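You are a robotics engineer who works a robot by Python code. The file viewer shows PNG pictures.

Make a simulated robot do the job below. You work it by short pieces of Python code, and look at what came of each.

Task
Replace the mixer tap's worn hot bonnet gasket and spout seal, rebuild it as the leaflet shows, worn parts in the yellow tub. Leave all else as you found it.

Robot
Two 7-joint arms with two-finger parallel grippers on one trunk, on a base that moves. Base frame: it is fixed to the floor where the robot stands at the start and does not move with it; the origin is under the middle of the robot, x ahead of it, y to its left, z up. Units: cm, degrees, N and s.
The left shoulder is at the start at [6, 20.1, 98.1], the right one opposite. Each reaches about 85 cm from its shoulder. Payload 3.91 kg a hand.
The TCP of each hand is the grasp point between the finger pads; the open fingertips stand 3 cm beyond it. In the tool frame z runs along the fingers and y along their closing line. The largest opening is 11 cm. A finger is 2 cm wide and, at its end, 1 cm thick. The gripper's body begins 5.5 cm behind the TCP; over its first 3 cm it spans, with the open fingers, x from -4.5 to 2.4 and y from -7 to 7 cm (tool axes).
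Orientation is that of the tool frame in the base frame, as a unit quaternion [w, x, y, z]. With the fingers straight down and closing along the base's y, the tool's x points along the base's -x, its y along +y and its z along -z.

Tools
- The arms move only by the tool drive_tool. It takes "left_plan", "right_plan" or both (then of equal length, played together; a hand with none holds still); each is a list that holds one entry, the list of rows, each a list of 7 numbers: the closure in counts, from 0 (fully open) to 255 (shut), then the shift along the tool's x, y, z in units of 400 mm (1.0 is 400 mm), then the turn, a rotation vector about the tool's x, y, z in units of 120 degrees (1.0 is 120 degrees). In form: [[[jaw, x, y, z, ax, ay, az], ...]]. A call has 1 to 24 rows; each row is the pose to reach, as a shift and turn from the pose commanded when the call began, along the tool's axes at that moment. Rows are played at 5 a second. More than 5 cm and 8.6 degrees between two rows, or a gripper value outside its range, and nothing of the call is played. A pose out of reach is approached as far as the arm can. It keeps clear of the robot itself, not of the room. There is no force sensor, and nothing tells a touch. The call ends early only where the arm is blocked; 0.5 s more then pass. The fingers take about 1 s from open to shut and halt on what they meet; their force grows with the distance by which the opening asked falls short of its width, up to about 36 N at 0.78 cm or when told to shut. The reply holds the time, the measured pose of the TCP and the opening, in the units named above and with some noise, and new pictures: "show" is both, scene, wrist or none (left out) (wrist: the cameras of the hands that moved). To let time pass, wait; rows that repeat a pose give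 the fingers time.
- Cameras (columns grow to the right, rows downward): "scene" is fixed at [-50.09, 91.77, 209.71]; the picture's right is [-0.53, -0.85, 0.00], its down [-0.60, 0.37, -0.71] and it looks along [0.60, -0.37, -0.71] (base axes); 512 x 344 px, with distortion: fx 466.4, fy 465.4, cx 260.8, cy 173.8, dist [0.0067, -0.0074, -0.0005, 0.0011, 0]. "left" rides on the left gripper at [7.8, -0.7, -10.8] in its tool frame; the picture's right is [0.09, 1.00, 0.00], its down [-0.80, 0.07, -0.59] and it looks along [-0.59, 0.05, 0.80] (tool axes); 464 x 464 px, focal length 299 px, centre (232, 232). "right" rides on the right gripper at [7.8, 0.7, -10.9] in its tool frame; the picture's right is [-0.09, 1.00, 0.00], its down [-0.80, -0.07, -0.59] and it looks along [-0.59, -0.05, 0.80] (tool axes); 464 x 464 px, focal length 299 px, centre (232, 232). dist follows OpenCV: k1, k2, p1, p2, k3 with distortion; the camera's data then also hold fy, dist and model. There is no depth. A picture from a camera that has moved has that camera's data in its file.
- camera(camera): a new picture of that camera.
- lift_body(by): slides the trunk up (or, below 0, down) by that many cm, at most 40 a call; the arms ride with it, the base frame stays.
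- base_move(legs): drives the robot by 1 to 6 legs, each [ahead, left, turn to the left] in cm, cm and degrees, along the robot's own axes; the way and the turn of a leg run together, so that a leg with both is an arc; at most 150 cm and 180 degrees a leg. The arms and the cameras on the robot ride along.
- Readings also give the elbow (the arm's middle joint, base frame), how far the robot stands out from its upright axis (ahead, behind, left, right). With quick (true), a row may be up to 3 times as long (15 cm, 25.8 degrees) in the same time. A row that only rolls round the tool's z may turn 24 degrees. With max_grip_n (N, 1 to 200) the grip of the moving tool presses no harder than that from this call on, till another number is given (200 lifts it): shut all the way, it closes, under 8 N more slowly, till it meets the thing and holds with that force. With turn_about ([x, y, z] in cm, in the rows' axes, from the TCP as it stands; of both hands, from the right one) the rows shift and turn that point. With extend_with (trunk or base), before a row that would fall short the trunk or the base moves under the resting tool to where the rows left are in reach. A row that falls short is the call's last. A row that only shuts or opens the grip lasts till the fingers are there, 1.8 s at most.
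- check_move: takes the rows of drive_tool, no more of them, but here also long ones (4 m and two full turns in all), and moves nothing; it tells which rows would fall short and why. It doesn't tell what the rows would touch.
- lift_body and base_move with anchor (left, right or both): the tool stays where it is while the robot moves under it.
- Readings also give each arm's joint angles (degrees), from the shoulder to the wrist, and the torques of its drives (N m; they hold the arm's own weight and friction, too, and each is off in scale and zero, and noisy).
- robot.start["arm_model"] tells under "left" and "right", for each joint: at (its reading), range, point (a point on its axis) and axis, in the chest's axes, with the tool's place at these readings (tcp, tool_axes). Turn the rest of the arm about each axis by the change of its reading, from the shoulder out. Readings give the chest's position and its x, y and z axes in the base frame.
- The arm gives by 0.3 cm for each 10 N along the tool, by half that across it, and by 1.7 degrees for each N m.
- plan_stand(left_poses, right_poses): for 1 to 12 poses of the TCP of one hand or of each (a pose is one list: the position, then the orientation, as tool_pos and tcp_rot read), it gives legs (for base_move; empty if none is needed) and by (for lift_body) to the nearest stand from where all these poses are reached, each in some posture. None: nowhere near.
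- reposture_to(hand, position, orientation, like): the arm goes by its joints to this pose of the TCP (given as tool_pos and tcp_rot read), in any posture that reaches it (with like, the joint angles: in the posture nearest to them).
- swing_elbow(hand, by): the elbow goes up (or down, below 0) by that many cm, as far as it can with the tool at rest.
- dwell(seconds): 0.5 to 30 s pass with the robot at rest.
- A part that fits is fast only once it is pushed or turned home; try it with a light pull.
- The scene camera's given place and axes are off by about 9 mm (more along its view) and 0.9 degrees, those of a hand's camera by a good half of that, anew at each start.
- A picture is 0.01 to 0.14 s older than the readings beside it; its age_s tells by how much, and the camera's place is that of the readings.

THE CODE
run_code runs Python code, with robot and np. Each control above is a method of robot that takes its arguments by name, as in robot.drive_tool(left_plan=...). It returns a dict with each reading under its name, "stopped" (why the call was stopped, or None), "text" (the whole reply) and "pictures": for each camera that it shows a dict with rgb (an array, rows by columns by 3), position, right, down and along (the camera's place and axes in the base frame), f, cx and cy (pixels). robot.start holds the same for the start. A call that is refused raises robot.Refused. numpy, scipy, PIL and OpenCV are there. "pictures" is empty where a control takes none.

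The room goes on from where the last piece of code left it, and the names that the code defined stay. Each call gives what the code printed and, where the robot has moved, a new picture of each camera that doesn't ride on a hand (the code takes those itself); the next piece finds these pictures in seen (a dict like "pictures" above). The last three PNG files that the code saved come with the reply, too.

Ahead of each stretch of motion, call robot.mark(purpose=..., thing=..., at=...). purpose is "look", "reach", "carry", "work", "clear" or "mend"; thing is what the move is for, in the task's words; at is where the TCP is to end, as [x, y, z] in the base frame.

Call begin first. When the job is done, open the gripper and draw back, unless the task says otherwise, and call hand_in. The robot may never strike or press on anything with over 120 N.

Request:
begin()

```text
The code runs in /workdir/runs/start0.
t: 0.0
left_tool_pos: [18.14, 56.77, 105.79]
left_tcp_rot: [0.0, 0.0, 1.0, -0.001]
left_finger_gap: 10.99
left_joint angles: [39.3, -6.0, -21.4, 85.6, -11.9, 82.4, -61.2]
left_joint torques: [-1.54, -8.3, 1.26, -7.04, -0.02, 0.04, 0.09]
left_elbow: [3.16, 29.2, 130.49]
right_tool_pos: [31.0, 0.7, 102.19]
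right_tcp_rot: [0.0, 0.0, 1.0, -0.001]
right_finger_gap: 11.0
right_joint angles: [-31.0, 19.3, 21.5, 102.8, -19.6, 76.4, 60.0]
right_joint torques: [-1.95, -8.38, 2.25, -7.3, 0.05, 0.04, -0.01]
right_elbow: [15.71, -25.79, 130.08]
trunk travel left (down, up): [-42.5, 16.5]
robot x, y, heading: [-0.12, -0.19, -0.0]
stands out: [36.0, 28.7, 63.8, 32.5]
chest position: [0.04, 0.11, 98.06]
chest axes: [[1.0, 0.0, -0.0008], [0.0, 1.0, -0.001], [0.0008, 0.001, 1.0]]
at 0 s; pictures: scene
```

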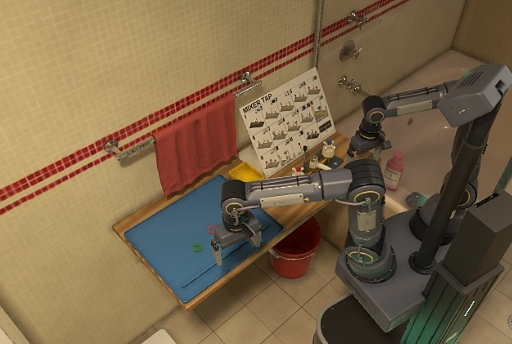

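```python
from PIL import Image
import cv2, json
print(robot.start.keys())
print(robot.start['text'])
print(json.dumps(robot.start['arm_model'],default=lambda o:o.tolist()))
def save(p,name,s=2):
    im=Image.fromarray(p['rgb']); im=im.resize((im.width*s,im.height*s),Image.LANCZOS); im.save(name)
P={}
for c in ['scene','left','right']:
    r=robot.camera(camera=c); P[c]=r['pictures'][c]; save(P[c],c+'.png',3 if c=='scene' else 2)
    print({k:v for k,v in P[c].items() if k!='rgb'})
```

```text
dict_keys(['stopped', 'text', 't', 'left_tool_pos', 'left_tcp_rot', 'left_finger_gap', 'left_joint angles', 'left_joint torques', 'left_elbow', 'right_tool_pos', 'right_tcp_rot', 'right_finger_gap', 'right_joint angles', 'right_joint torques', 'right_elbow', 'trunk travel left (down, up)', 'robot x, y, heading', 'stands out', 'chest position', 'chest axes', 'pictures', 'arm_model'])
t: 0.0
left_tool_pos: [18.14, 56.77, 105.79]
left_tcp_rot: [0.0, 0.0, 1.0, -0.001]
left_finger_gap: 10.99
left_joint angles: [39.3, -6.0, -21.4, 85.6, -11.9, 82.4, -61.2]
left_joint torques: [-1.54, -8.3, 1.26, -7.04, -0.02, 0.04, 0.09]
left_elbow: [3.16, 29.2, 130.49]
right_tool_pos: [31.0, 0.7, 102.19]
right_tcp_rot: [0.0, 0.0, 1.0, -0.001]
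right_finger_gap: 11.0
right_joint angles: [-31.0, 19.3, 21.5, 102.8, -19.6, 76.4, 60.0]
right_joint torques: [-1.95, -8.38, 2.25, -7.3, 0.05, 0.04, -0.01]
right_elbow: [15.71, -25.79, 130.08]
trunk travel left (down, up): [-42.5, 16.5]
robot x, y, heading: [-0.12, -0.19, -0.0]
stands out: [36.0, 28.7, 63.8, 32.5]
chest position: [0.04, 0.11, 98.06]
chest axes: [[1.0, 0.0, -0.0008], [0.0, 1.0, -0.001], [0.0008, 0.001, 1.0]]
{"left": {"at": [39.35, -6.05, -21.4, 85.63, -11.88, 82.39, -61.23], "range": [[-129.0, 129.0], [-84.0, 118.0], [-147.0, 147.0], [2.0, 152.0], [-164.0, 164.0], [-115.0, 115.0], [-172.0, 172.0]], "point": [[5.93, 14.54, -15.08], [5.92, 20.04, 0.05], [5.09, 22.86, 9.75], [3.14, 29.42, 32.4], [7.9, 38.09, 31.09], [18.03, 56.53, 28.31], [18.04, 56.54, 21.31]], "axis": [[-0.0008, 0.342, 0.9397], [-0.6338, 0.7267, -0.265], [0.0823, -0.2773, -0.9573], [-0.8707, 0.4473, -0.2044], [-0.4773, -0.8689, 0.1312], [-0.8765, 0.4814, -0.0003], [-0.0009, -0.001, 1.0]], "slides": [false, false, false, false, false, false, false], "tcp": [18.05, 56.55, 7.81], "tool_axes": [[-1.0, 0.0, -0.0009], [0.0, 1.0, 0.001], [0.0009, 0.001, -1.0]]}, "right": {"at": [-31.02, 19.34, 21.5, 102.81, -19.62, 76.38, 59.96], "range": [[-129.0, 129.0], [-84.0, 118.0], [-147.0, 147.0], [2.0, 152.0], [-164.0, 164.0], [-115.0, 115.0], [-172.0, 172.0]], "point": [[5.93, -14.7, -15.11], [5.92, -20.24, 0.01], [8.79, -21.9, 9.59], [15.49, -25.79, 31.95], [20.35, -17.38, 29.61], [30.67, 0.47, 24.64], [30.68, 0.48, 17.64]], "axis": [[0.0008, 0.3438, -0.939], [-0.5156, 0.8047, 0.2942], [0.283, -0.1642, 0.945], [-0.7761, 0.5397, 0.3262], [0.4867, 0.8416, -0.2342], [-0.8657, 0.5006, -0.0003], [0.0009, 0.001, -1.0]], "slides": [false, false, false, false, false, false, false], "tcp": [30.69, 0.49, 4.14],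 "tool_axes": [[-1.0, 0.0, -0.0009], [0.0, 1.0, 0.001], [0.0009, 0.001, -1.0]]}}
{'position': array([-50.09,  91.77, 209.71]), 'right': array([-0.528 , -0.8492,  0.    ]), 'down': array([-0.6017,  0.3741, -0.7057]), 'along': array([ 0.5993, -0.3726, -0.7085]), 'f': 466.4, 'cx': 260.8, 'cy': 173.8, 'fy': 465.4, 'dist': array([ 0.0067, -0.0074, -0.0005,  0.0011,  0.    ]), 'model': 'radial', 'age_s': 0.04}
{'position': array([ 10.44,  56.08, 116.63]), 'right': array([-8.780e-02,  9.961e-01, -9.000e-04]), 'down': array([0.8017, 0.0711, 0.5935]), 'along': array([ 0.5913,  0.0514, -0.8048]), 'f': 299.4, 'cx': 232.0, 'cy': 232.0, 'age_s': 0.036}
{'position': array([ 23.19,   1.29, 112.94]), 'right': array([ 0.0883,  0.9961, -0.0014]), 'down': array([ 0.8002, -0.0701,  0.5956]), 'along': array([ 0.5931, -0.0537, -0.8033]), 'f': 299.4, 'cx': 232.0, 'cy': 232.0, 'age_s': 0.015}
at 0 s; pictures: scene.png, left.png, right.png
```

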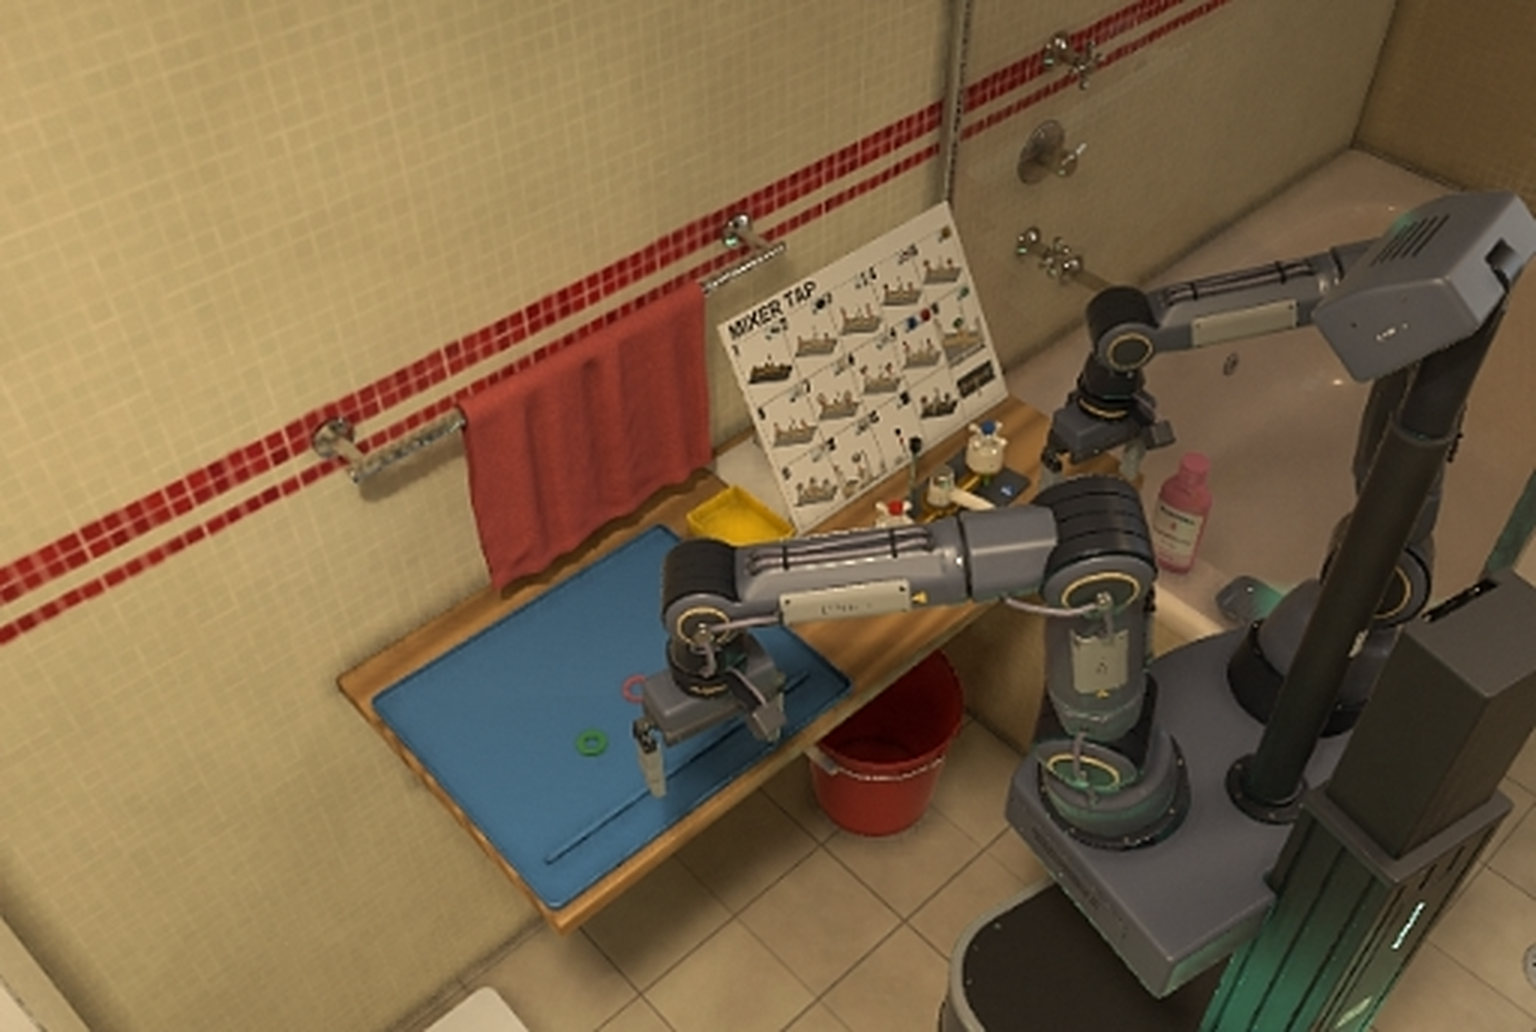

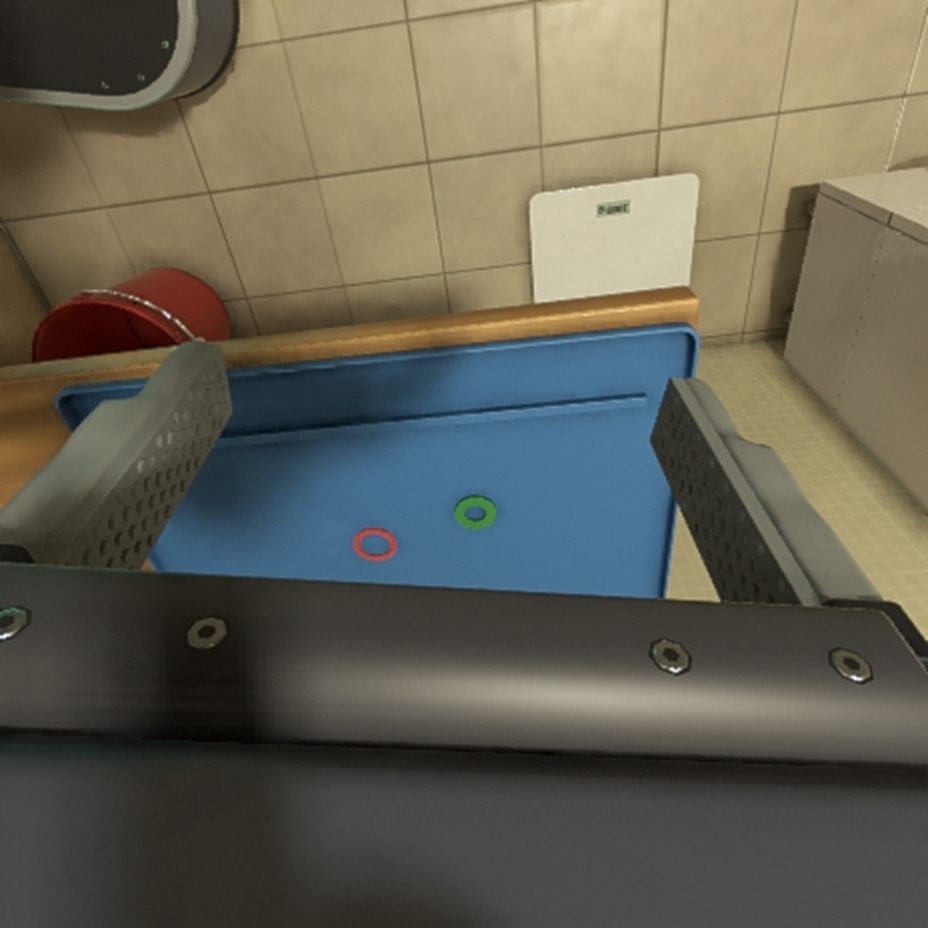

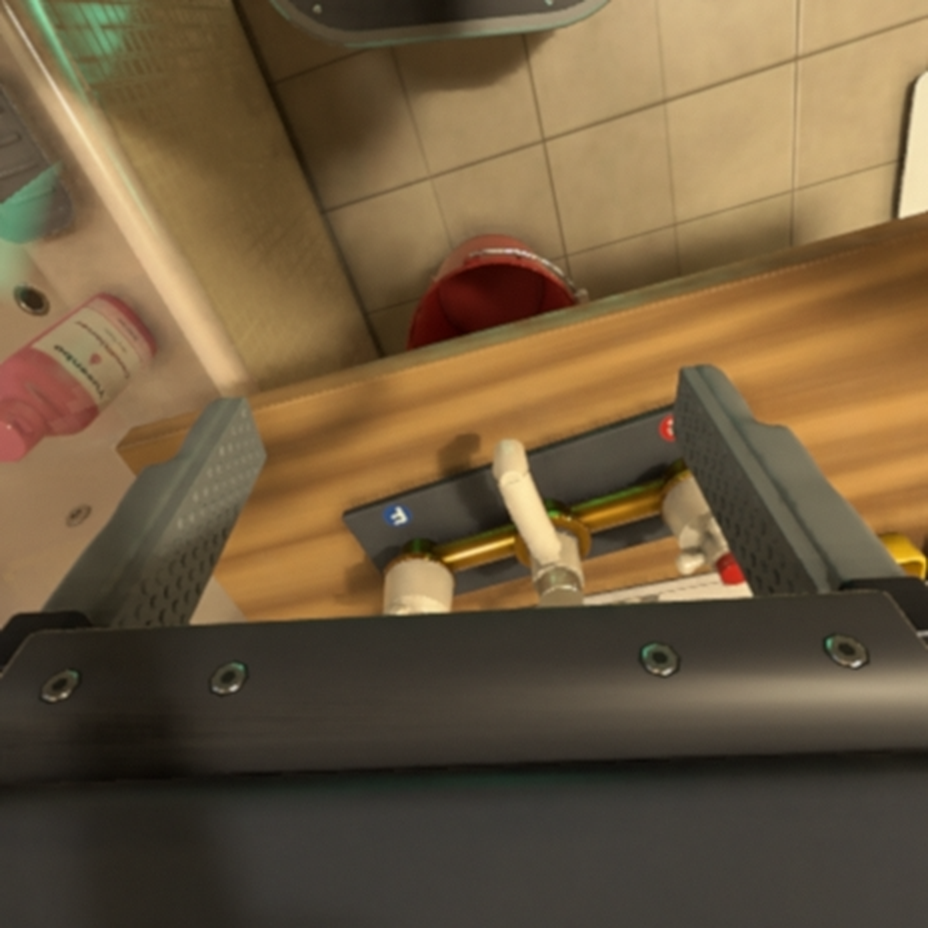

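```python
from scipy.spatial.transform import Rotation as Rot
def ray(p,u,v):
    if 'dist' in p:
        K=np.array([[p['f'],0,p['cx']],[0,p['fy'],p['cy']],[0,0,1]])
        x,y=cv2.undistortPoints(np.array([[[u,v]]],float),K,np.array(p['dist']))[0,0]
    else:
        x=(u-p['cx'])/p['f']; y=(v-p['cy'])/p['f']
    d=p['along']+x*p['right']+y*p['down']; return np.array(p['position'],float),d/np.linalg.norm(d)
def onz(p,u,v,z):
    o,d=ray(p,u,v); return o+d*(z-o[2])/d[2]
def tri(*obs):
    A=np.zeros((3,3));b=np.zeros(3);R=[]
    for p,u,v in obs:
        o,d=ray(p,u,v);M=np.eye(3)-np.outer(d,d);A+=M;b+=M@o;R.append((o,M))
    X=np.linalg.solve(A,b); return X.round(2),[round(float(np.linalg.norm(M@(X-o))),2) for o,M in R]
def proj(p,X):
    d=np.array(X,float)-p['position']; z=d@p['along']
    return np.array([p['cx']+p['f']*(d@p['right'])/z,p['cy']+p.get('fy',p['f'])*(d@p['down'])/z])
def crop(p,box,name,s=6,rot=False):
    im=Image.fromarray(p['rgb']).crop(box); im=im.resize((im.width*s,im.height*s),Image.BICUBIC)
    if rot: im=im.rotate(180)
    im.save(name)
def avg(cam,n=6):
    ps=[robot.camera(camera=cam)['pictures'][cam] for i in range(n)]
    p=dict(ps[-1]); p['rgb']=np.mean([q['rgb'].astype(float) for q in ps],0).round().astype(np.uint8)
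    for k in ['position','right','down','along']: p[k]=np.mean([q[k] for q in ps],0)
    return p
S0=avg('scene',10); L0=avg('left'); R0=avg('right')
crop(S0,(225,55,365,195),'a.png',8)
print('green',tri((S0,591/3,742/3),(L0,475/2,512/2)))
print('red',tri((S0,637/3,690/3),(L0,375/2,544/2)))
print('corner',tri((S0,562/3,917/3),(L0,697/2,294/2)))
print('F',tri((S0,1010/3,490/3),(R0,397/2,516/2)))
print('redcap',tri((S0,897/3,508/3),(R0,731/2,570/2)))
print(robot.camera(camera='left')['text'])
```

```text
green (array([42.61, 60.  , 78.66]), [0.5, 0.5])
red (array([45.27, 52.23, 80.39]), [0.69, 0.69])
corner (array([23.54, 72.56, 78.61]), [0.24, 0.24])
F (array([49.56, -5.68, 80.73]), [1.23, 1.23])
redcap (array([48.28, 14.18, 88.72]), [1.2, 1.2])
taken
at 0 s; pictures: a.png
```

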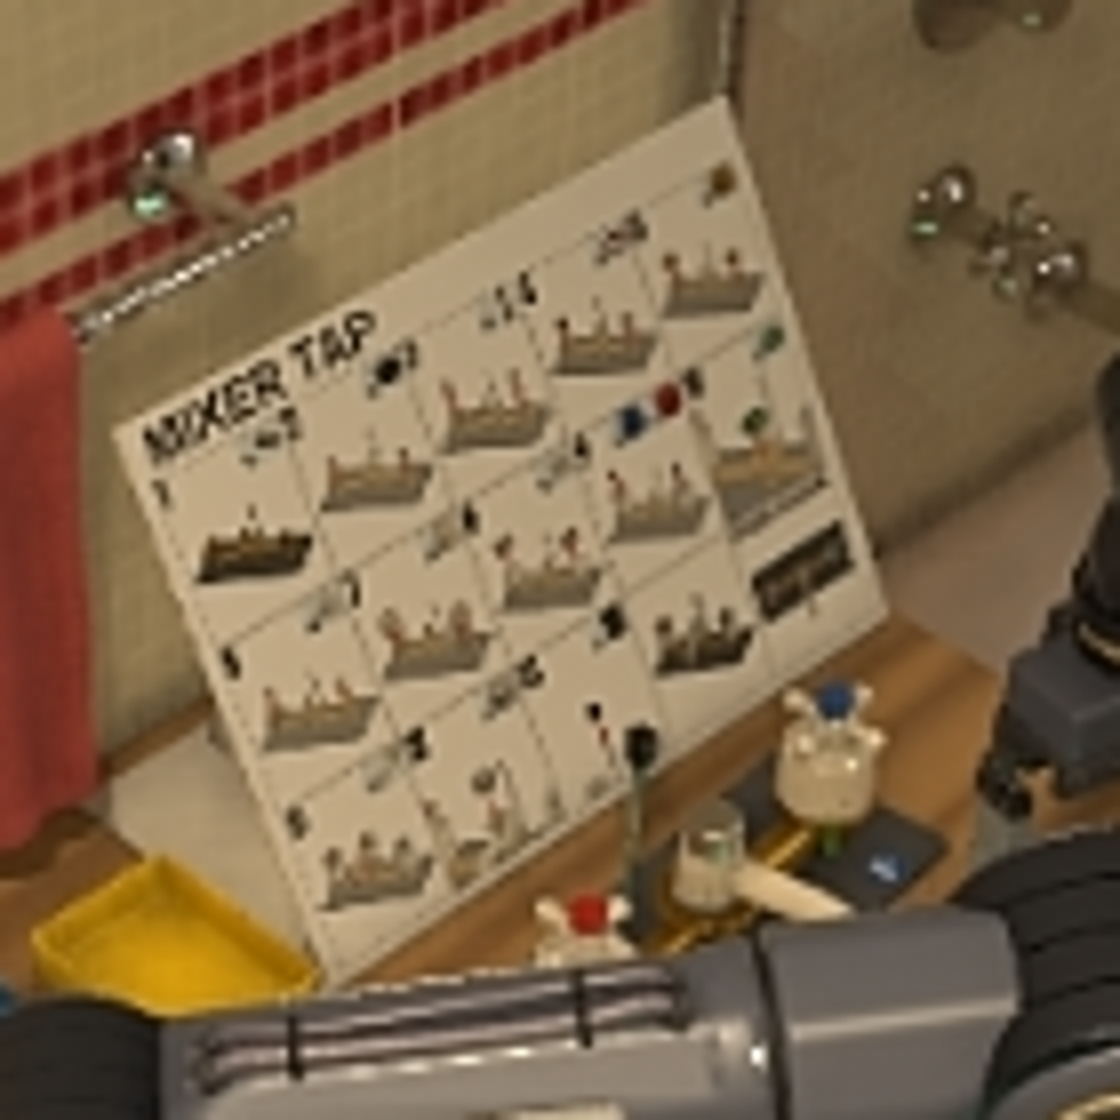

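```python
def c8(u,v): return (225+u/8-0.5,55+v/8-0.5)
for z in [78,79,80]:
    print(z,'BR',onz(S0,*c8(888,612),z).round(1),'BL',onz(S0,*c8(335,985),z).round(1))
# leaflet pose assuming rectangle
from scipy.optimize import least_squares
BR=onz(S0,*c8(888,612),79);BL=onz(S0,*c8(335,985),79)
ex=(BR-BL)/np.linalg.norm(BR-BL); back=np.cross([0,0,1],ex)
def f(x):
    up=back*x[0]+np.array([0,0,x[1]])
    return np.r_[proj(S0,BL+up)-c8(112,428),proj(S0,BR+up)-c8(722,95)]
s=least_squares(f,[10,25]);print(s.x,s.fun,back,np.linalg.norm(BR-BL))
for n,(u,v,z) in dict(bluecap=(*c8(836,697),90),redcap=(*c8(590,910),90),knob=(*c8(640,745),96),spouttop=(*c8(712,830),90),tub=(*c8(158,860),83),tubb=(*c8(35,935),83),tubc=(*c8(318,975),83)).items(): print(n,onz(S0,u,v,z).round(1))
for (u,v) in [(562,917),(340,683),(1148,470)]: print(onz(S0,u/3,v/3,79).round(1))
for (u,v) in [(120,445),(343,515),(928,235),(397,516),(668,430)]: print(onz(R0,u/2,v/2,79).round(1))
```

```text
78 BR [ 66.6 -19.3  78. ] BL [58.3 21.8 78. ]
79 BR [ 65.7 -18.5  79. ] BL [57.5 22.3 79. ]
80 BR [ 64.8 -17.6  80. ] BL [56.7 22.8 80. ]
[15.08058979 25.62182095] [ 0.30505745  0.09371059 -0.29132801 -0.13743435] [ 0.98052091  0.19641474 -0.        ] 41.57433452419875
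bluecap [52.2 -3.  90. ]
redcap [46.4 15.6 90. ]
knob [49.1 11.3 96. ]
spouttop [47.7  7.7 90. ]
tub [66.1 27.2 83. ]
tubb [64.7 34.9 83. ]
tubc [55.2 24.7 83. ]
[23.6 72.7 79. ]
[65.1 81.7 79. ]
[ 42.5 -24.6  79. ]
[ 44.6 -24.5  79. ]
[ 52.2 -10.5  79. ]
[34.9 25.8 79. ]
[52.7 -6.4 79. ]
[46.6 13.  79. ]
at 0 s; pictures: none, as the robot has not moved
```

```python
from scipy.spatial.transform import Slerp
RD=Rot.from_quat([0,1,0,0])
def ori(yaw=0,pitch=0,roll=0):
    return Rot.from_euler('z',yaw,degrees=True)*Rot.from_euler('y',-pitch,degrees=True)*RD*Rot.from_euler('z',roll,degrees=True)
def q2R(q): return Rot.from_quat([q[1],q[2],q[3],q[0]])
def R2q(R): q=R.as_quat(); return [float(q[3]),float(q[0]),float(q[1]),float(q[2])]
CMD={h:[np.array(robot.start[h+'_tool_pos'],float),q2R(robot.start[h+'_tcp_rot']),0] for h in ['left','right']}
LAST=dict(robot.start)
def g2c(gap): return float(np.clip(255*(1-gap/11.0),0,255))
def path(h,wps,step=4.0,ang=8.0):
    p0,R0_,j0=CMD[h]; out=[]
    for w in wps:
        p1=np.array(w.get('p',p0),float); R1=w.get('R',R0_); j1=w.get('j',j0)
        rv=(R0_.inv()*R1).as_rotvec(degrees=True); a=np.linalg.norm(rv); d=np.linalg.norm(p1-p0)
        al=w.get('ang',ang)
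        n=w.get('n',max(1,int(np.ceil(d/w.get('step',step)-1e-6)),int(np.ceil(a/al-1e-6))))
        for i in range(1,n+1):
            t=i/n
            out.append((p0+(p1-p0)*t,R0_*Rot.from_rotvec(rv*t,degrees=True),j1 if w.get('jnow') else j0+(j1-j0)*t))
        p0,R0_,j0=p1,R1,j1
    return out
def torows(h,ps):
    p0,R0_,_=CMD[h]
    return [[float(round(j))]+[float(x) for x in R0_.inv().apply(p-p0)/40]+[float(x) for x in (R0_.inv()*R).as_rotvec(degrees=True)/120] for p,R,j in ps]
def rep(r,h):
    p=np.array(r[h+'_tool_pos']);R=q2R(r[h+'_tcp_rot'])
    print(h,'t',r['t'],'pos',p,'err',(p-CMD[h][0]).round(2),'rerr',(R*CMD[h][1].inv()).as_rotvec(degrees=True).round(1),'gap',r[h+'_finger_gap'],'stop',r['stopped'])
    print('   q',r[h+'_joint angles'],'tq',r[h+'_joint torques'])
def play(plans,quiet=False,**kw):
    global LAST
    n=max(len(v) for v in plans.values())
    plans={h:v+[v[-1]]*(n-len(v)) for h,v in plans.items()}
    for i in range(0,n,24):
        args={h+'_plan':[torows(h,v[i:i+24])] for h,v in plans.items()}
        r=robot.drive_tool(**args,**kw); LAST=r
        for h,v in plans.items():
            p,R,j=v[i:i+24][-1]; CMD[h]=[p.copy(),R,j]
        if r['stopped']:
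            print('STOPPED',r['text']); break
    if not quiet:
        for h in plans: rep(r,h)
    return r
def go(h,*wps,quiet=False,**kw): return play({h:path(h,wps)},quiet=quiet,**kw)
def chk(h,*wps):
    ps=path(h,wps,step=400,ang=170)
    r=robot.check_move(**{h+'_plan':[torows(h,ps)]}); print(r['text'])
chk('right',dict(p=[53,0,105],R=ori(11.5,40)))
```

```text
every row is in reach
at 0 s; pictures: scene
```

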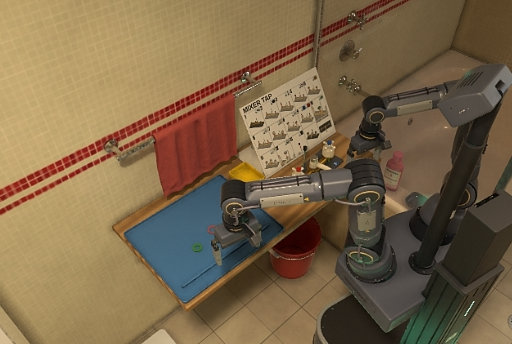

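```python
robot.mark(purpose='look',thing='leaflet',at=[54,1,105])
r=go('right',dict(p=[54,1,105],R=ori(11.5,40)))
R1=avg('right',8)
crop(R1,(0,0,464,320),'a.png',3,rot=True)
```

```text
right t 2.4 pos [ 53.9    0.81 104.89] err [-0.1  -0.19 -0.11] rerr [0.1 0.1 0. ] gap 11.0 stop None
   q [-27.0, 27.6, 11.6, 91.6, -52.7, 44.8, 50.9] tq [-2.5, -12.02, 2.91, -7.39, -0.41, -0.46, -0.01]
at 2 s; pictures: scene, a.png
```

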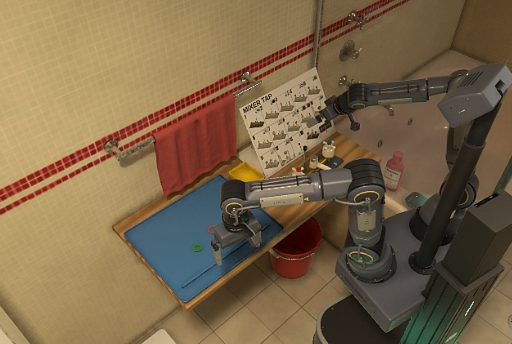

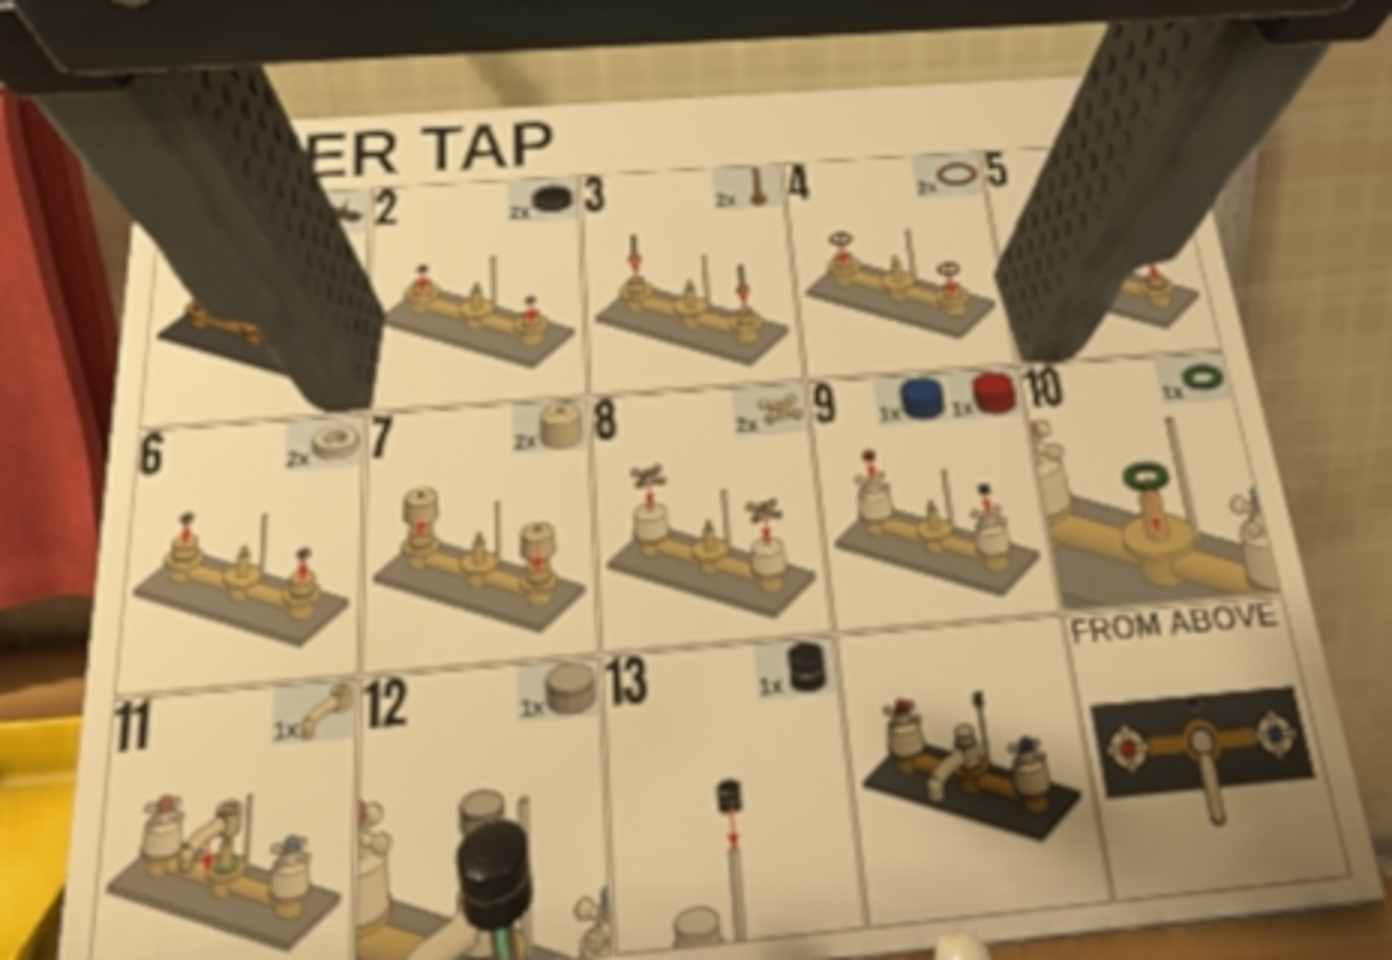

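```python
def ur(u,v,box,s): return (box[2]-u/s-0.5, box[3]-v/s-0.5)
B=(0,0,464,320)
print('knob',tri((S0,*c8(640,745)),(R1,*ur(495,870,B,3))))
crop(R1,(40,160,250,290),'a.png',7,rot=True)
crop(R1,(200,90,430,200),'b.png',6,rot=True)
crop(R1,(0,0,240,130),'c.png',6,rot=True)
```

```text
knob (array([55.84,  6.5 , 89.84]), [0.99, 0.99])
at 2 s; pictures: a.png, b.png, c.png
```

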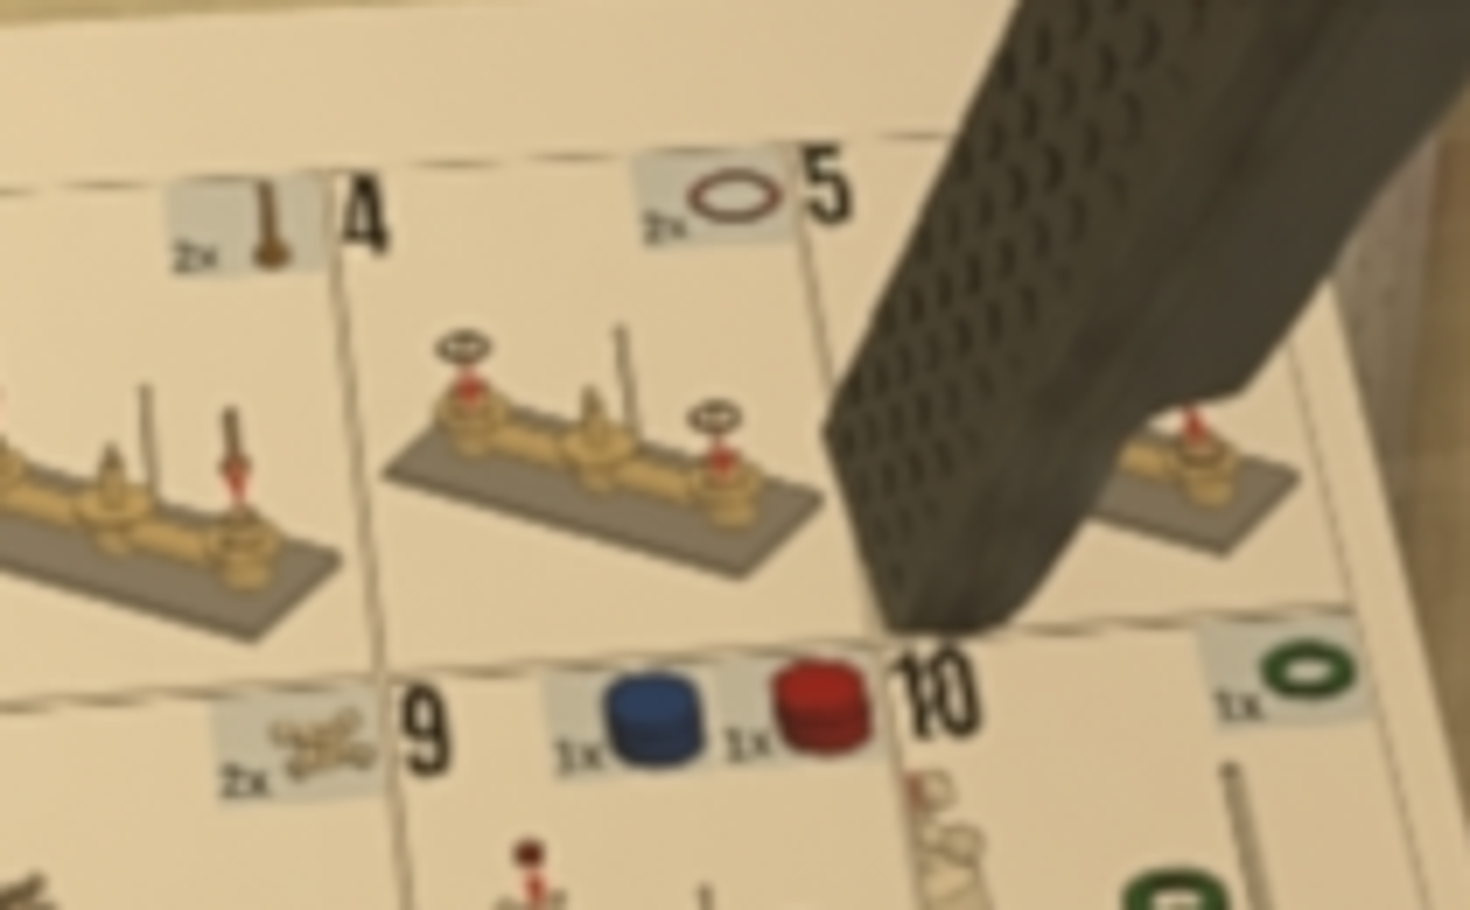

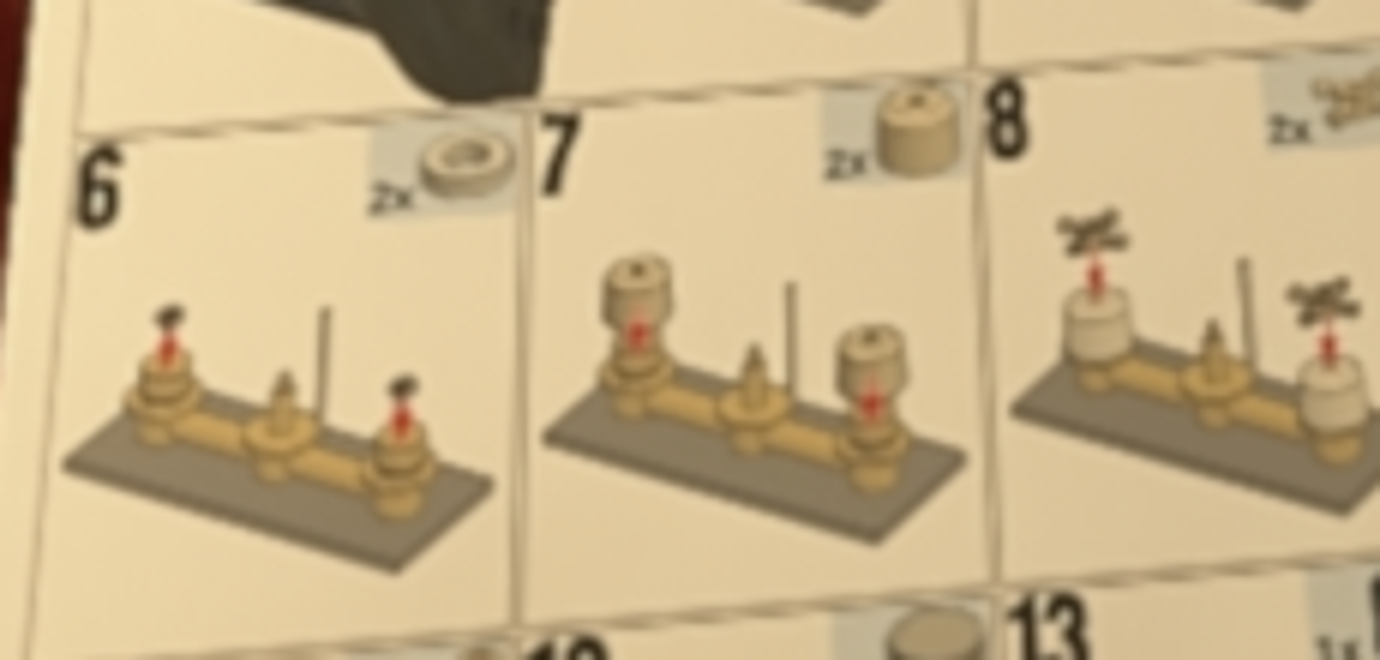

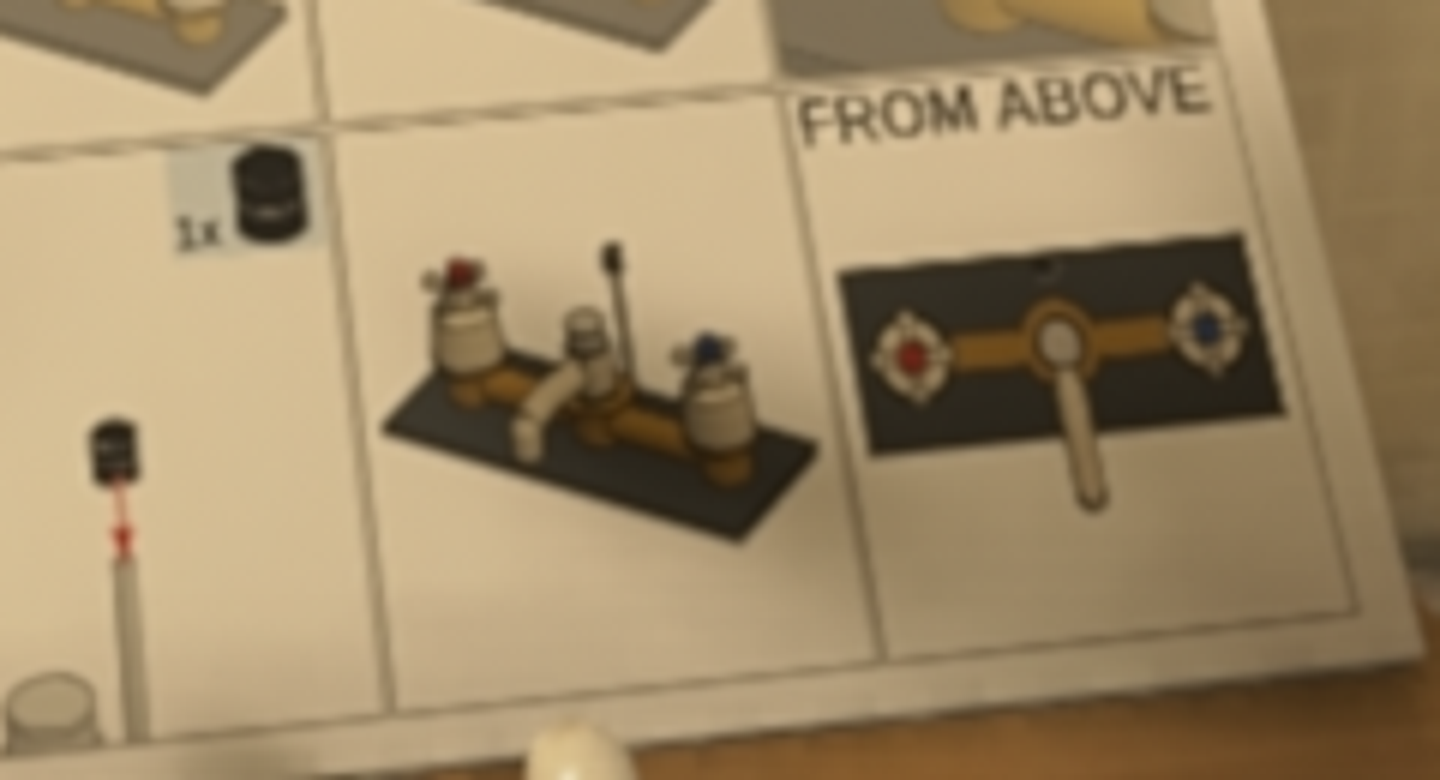

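```python
robot.mark(purpose='look',thing='leaflet',at=[63,-9,104])
r=go('right',dict(p=[63,-9,104],R=ori(11.5,42)))
R2=avg('right',8)
crop(R2,(0,0,464,320),'a.png',3,rot=True)
crop(R2,(130,160,340,300),'b.png',7,rot=True)
```

```text
right t 3.6 pos [ 62.79  -9.3  104.04] err [-0.21 -0.3   0.04] rerr [0.2 0.4 0.4] gap 11.0 stop None
   q [-10.1, 30.6, 13.0, 82.4, -45.0, 38.1, 29.0] tq [-3.56, -14.73, 2.91, -7.2, -0.33, -0.67, 0.03]
at 4 s; pictures: scene, a.png, b.png
```

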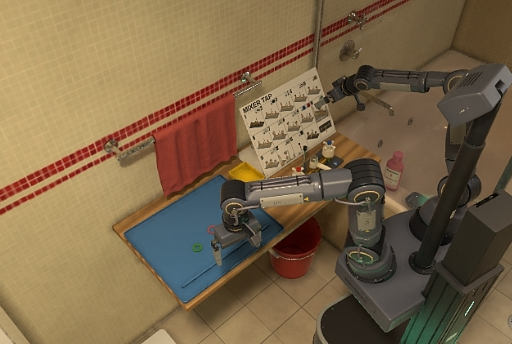

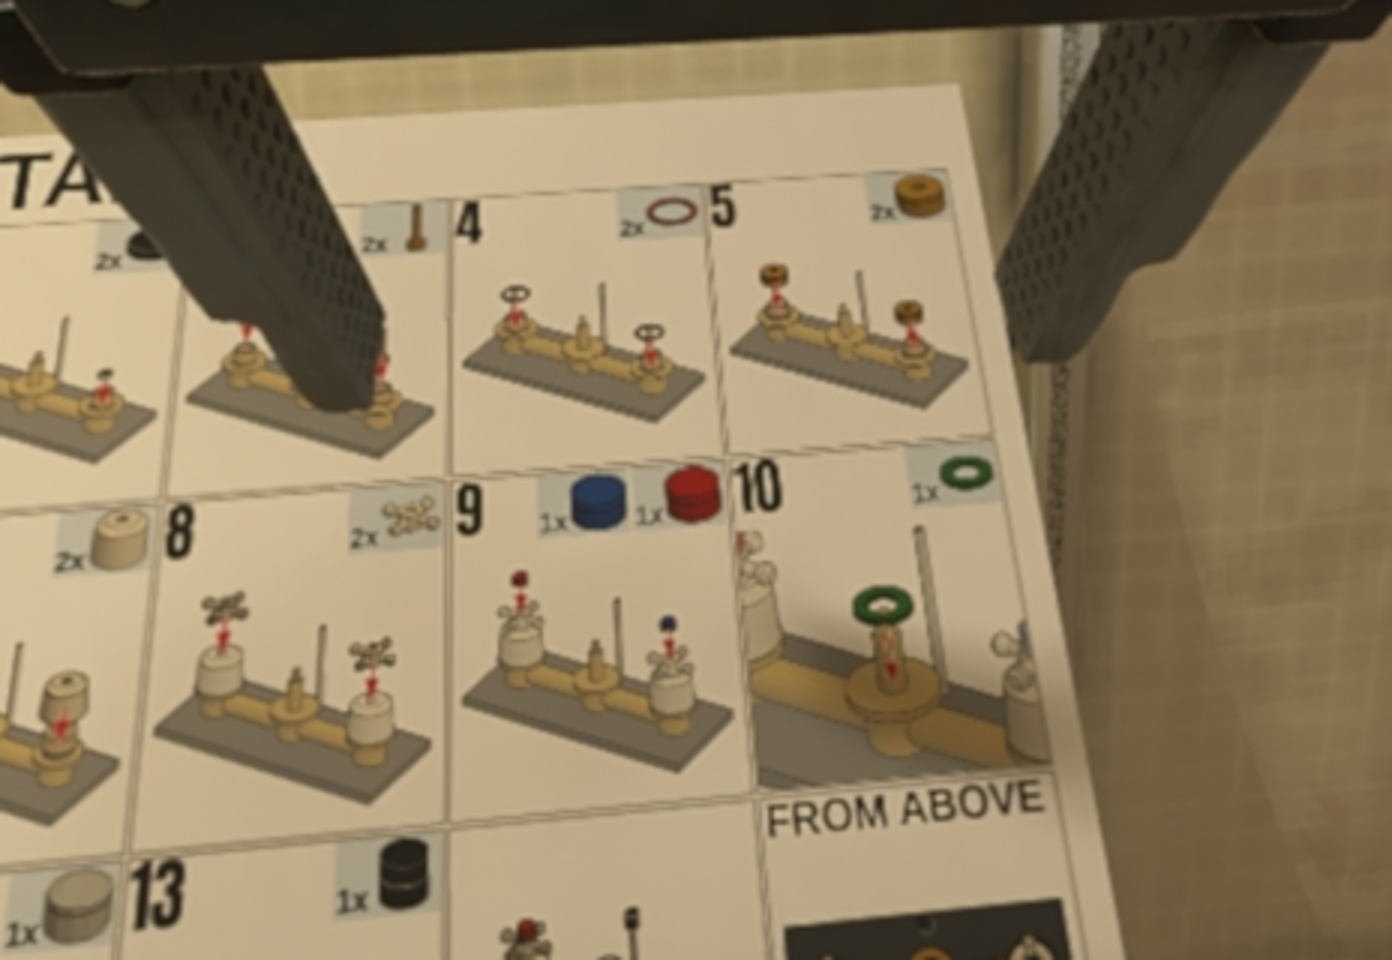

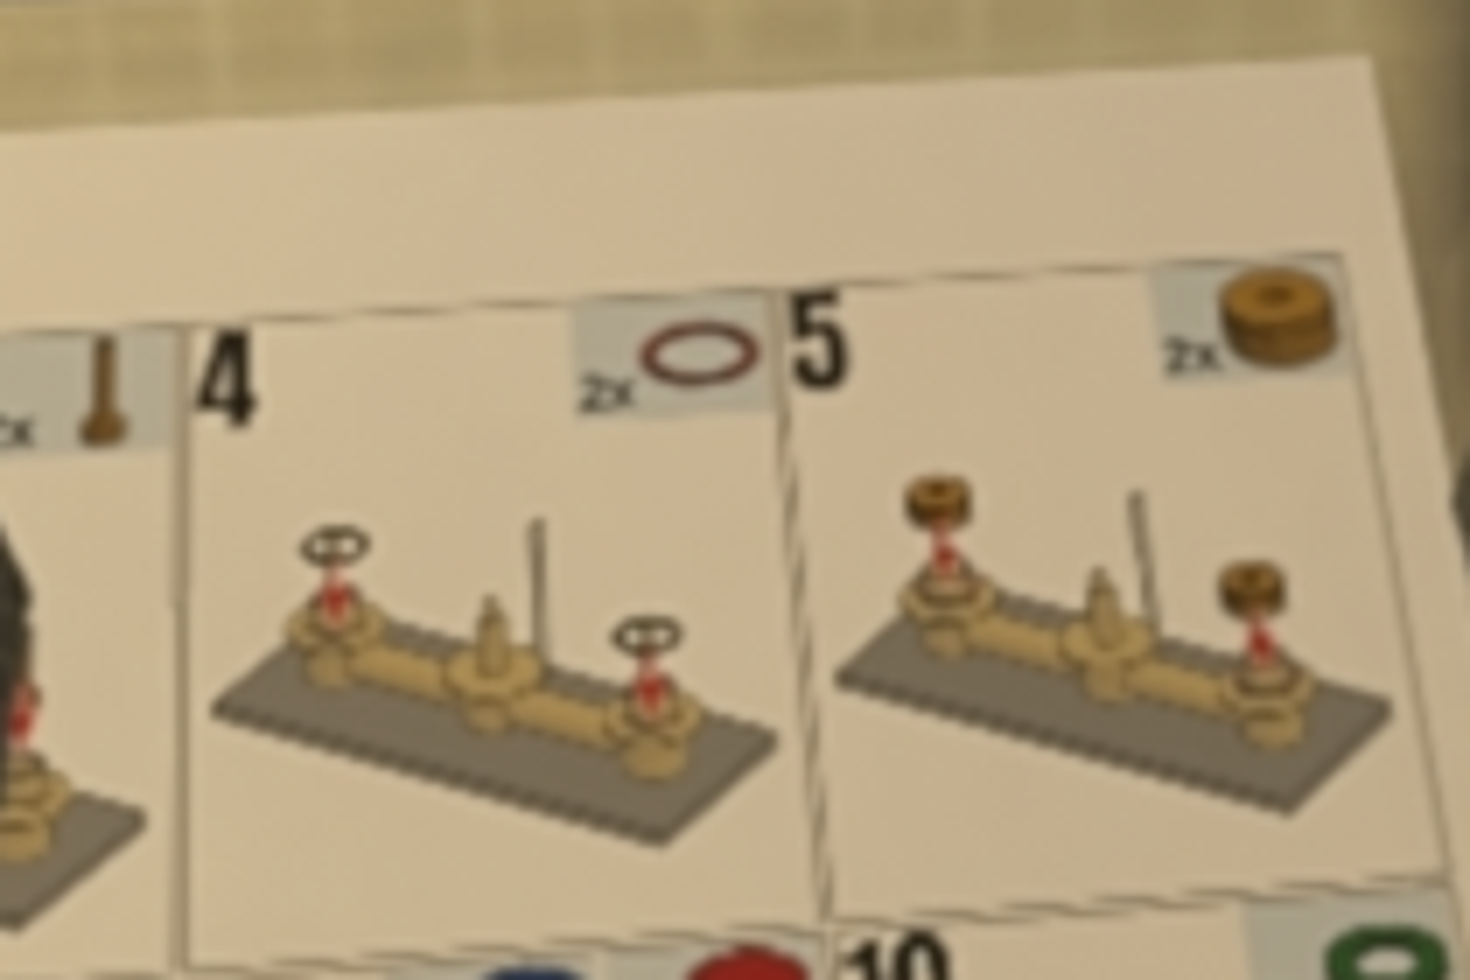

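```python
ps=np.array([robot.camera(camera='left')['pictures']['left']['position'] for i in range(12)]);print(ps.mean(0),ps.std(0))
chk('right',dict(p=[36,-3,96],R=ori(50,38)))
chk('left',dict(p=[40,22,101],R=ori(11.5,0)),dict(p=[49.5,15,90],R=ori(11.5,0)),dict(p=[49.5,15,86],R=ori(11.5,0)))
robot.mark(purpose='reach',thing='hot index cap',at=[40,22,101])
pr=path('right',[dict(p=[46,-7,102],R=ori(35,40),n=6),dict(p=[36,-4,97],R=ori(50,38),n=5)])
pl=path('left',[dict(p=[40,22,101],R=ori(11.5,0),n=11)])
r=play({'left':pl,'right':pr})
L1=avg('left');R3=avg('right')
crop(L1,(0,0,464,320),'a.png',3,rot=True);crop(R3,(0,0,464,320),'b.png',3,rot=True)
```

```text
[ 10.44  56.1  116.64] [0.00000000e+00 1.42108547e-14 2.84217094e-14]
every row is in reach
every row is in reach
STOPPED t: 4.4
left_tool_pos: [18.85, 55.93, 105.56]
left_tcp_rot: [-0.002, -0.004, 1.0, -0.003]
left_finger_gap: 10.99
left_joint angles: [38.3, -6.8, -20.4, 87.0, -12.7, 82.4, -58.7]
left_joint torques: [-1.86, -8.73, 1.65, -6.81, -0.09, -0.02, 0.12]
left_elbow: [2.86, 29.19, 130.5]
right_tool_pos: [62.12, -9.18, 103.84]
right_tcp_rot: [0.353, -0.103, 0.929, 0.04]
right_finger_gap: 11.0
right_joint angles: [-10.1, 29.6, 13.1, 84.2, -45.0, 37.5, 28.9]
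right_joint torques: [-2.55, -14.74, 3.82, -7.26, -0.14, -0.58, -0.03]
right_elbow: [22.29, -27.39, 126.69]
left joints allow a turn about the tool's z of: [110.0, -230.0]
right joints allow a turn about the tool's z of: [210.0, -210.0]
trunk travel left (down, up): [-42.5, 16.5]
robot x, y, heading: [-0.12, -0.19, -0.0]
stands out: [66.1, 28.7, 62.9, 34.7]
chest position: [0.08, 0.14, 98.06]
chest axes: [[1.0, -0.0001, -0.0013], [0.0001, 1.0, -0.0013], [0.0013, 0.0013, 1.0]]
stopped in row 2 (right hand): the arm was blocked; the commanded pose is now the measured one
left t 4.4 pos [ 18.85  55.93 105.56] err [-21.15  33.93   4.56] rerr [ -0.4   0.2 -11. ] gap 10.99 stop stopped in row 2 (right hand): the arm was blocked; the commanded pose is now the measured one
   q [38.3, -6.8, -20.4, 87.0, -12.7, 82.4, -58.7] tq [-1.86, -8.73, 1.65, -6.81, -0.09, -0.02, 0.12]
right t 4.4 pos [ 62.12  -9.18 103.84] err [26.12 -5.18  6.84] rerr [  2.   -3.1 -37.3] gap 11.0 stop stopped in row 2 (right hand): the arm was blocked; the commanded pose is now the measured one
   q [-10.1, 29.6, 13.1, 84.2, -45.0, 37.5, 28.9] tq [-2.55, -14.74, 3.82, -7.26, -0.14, -0.58, -0.03]
at 4 s; pictures: scene, a.png, b.png
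```

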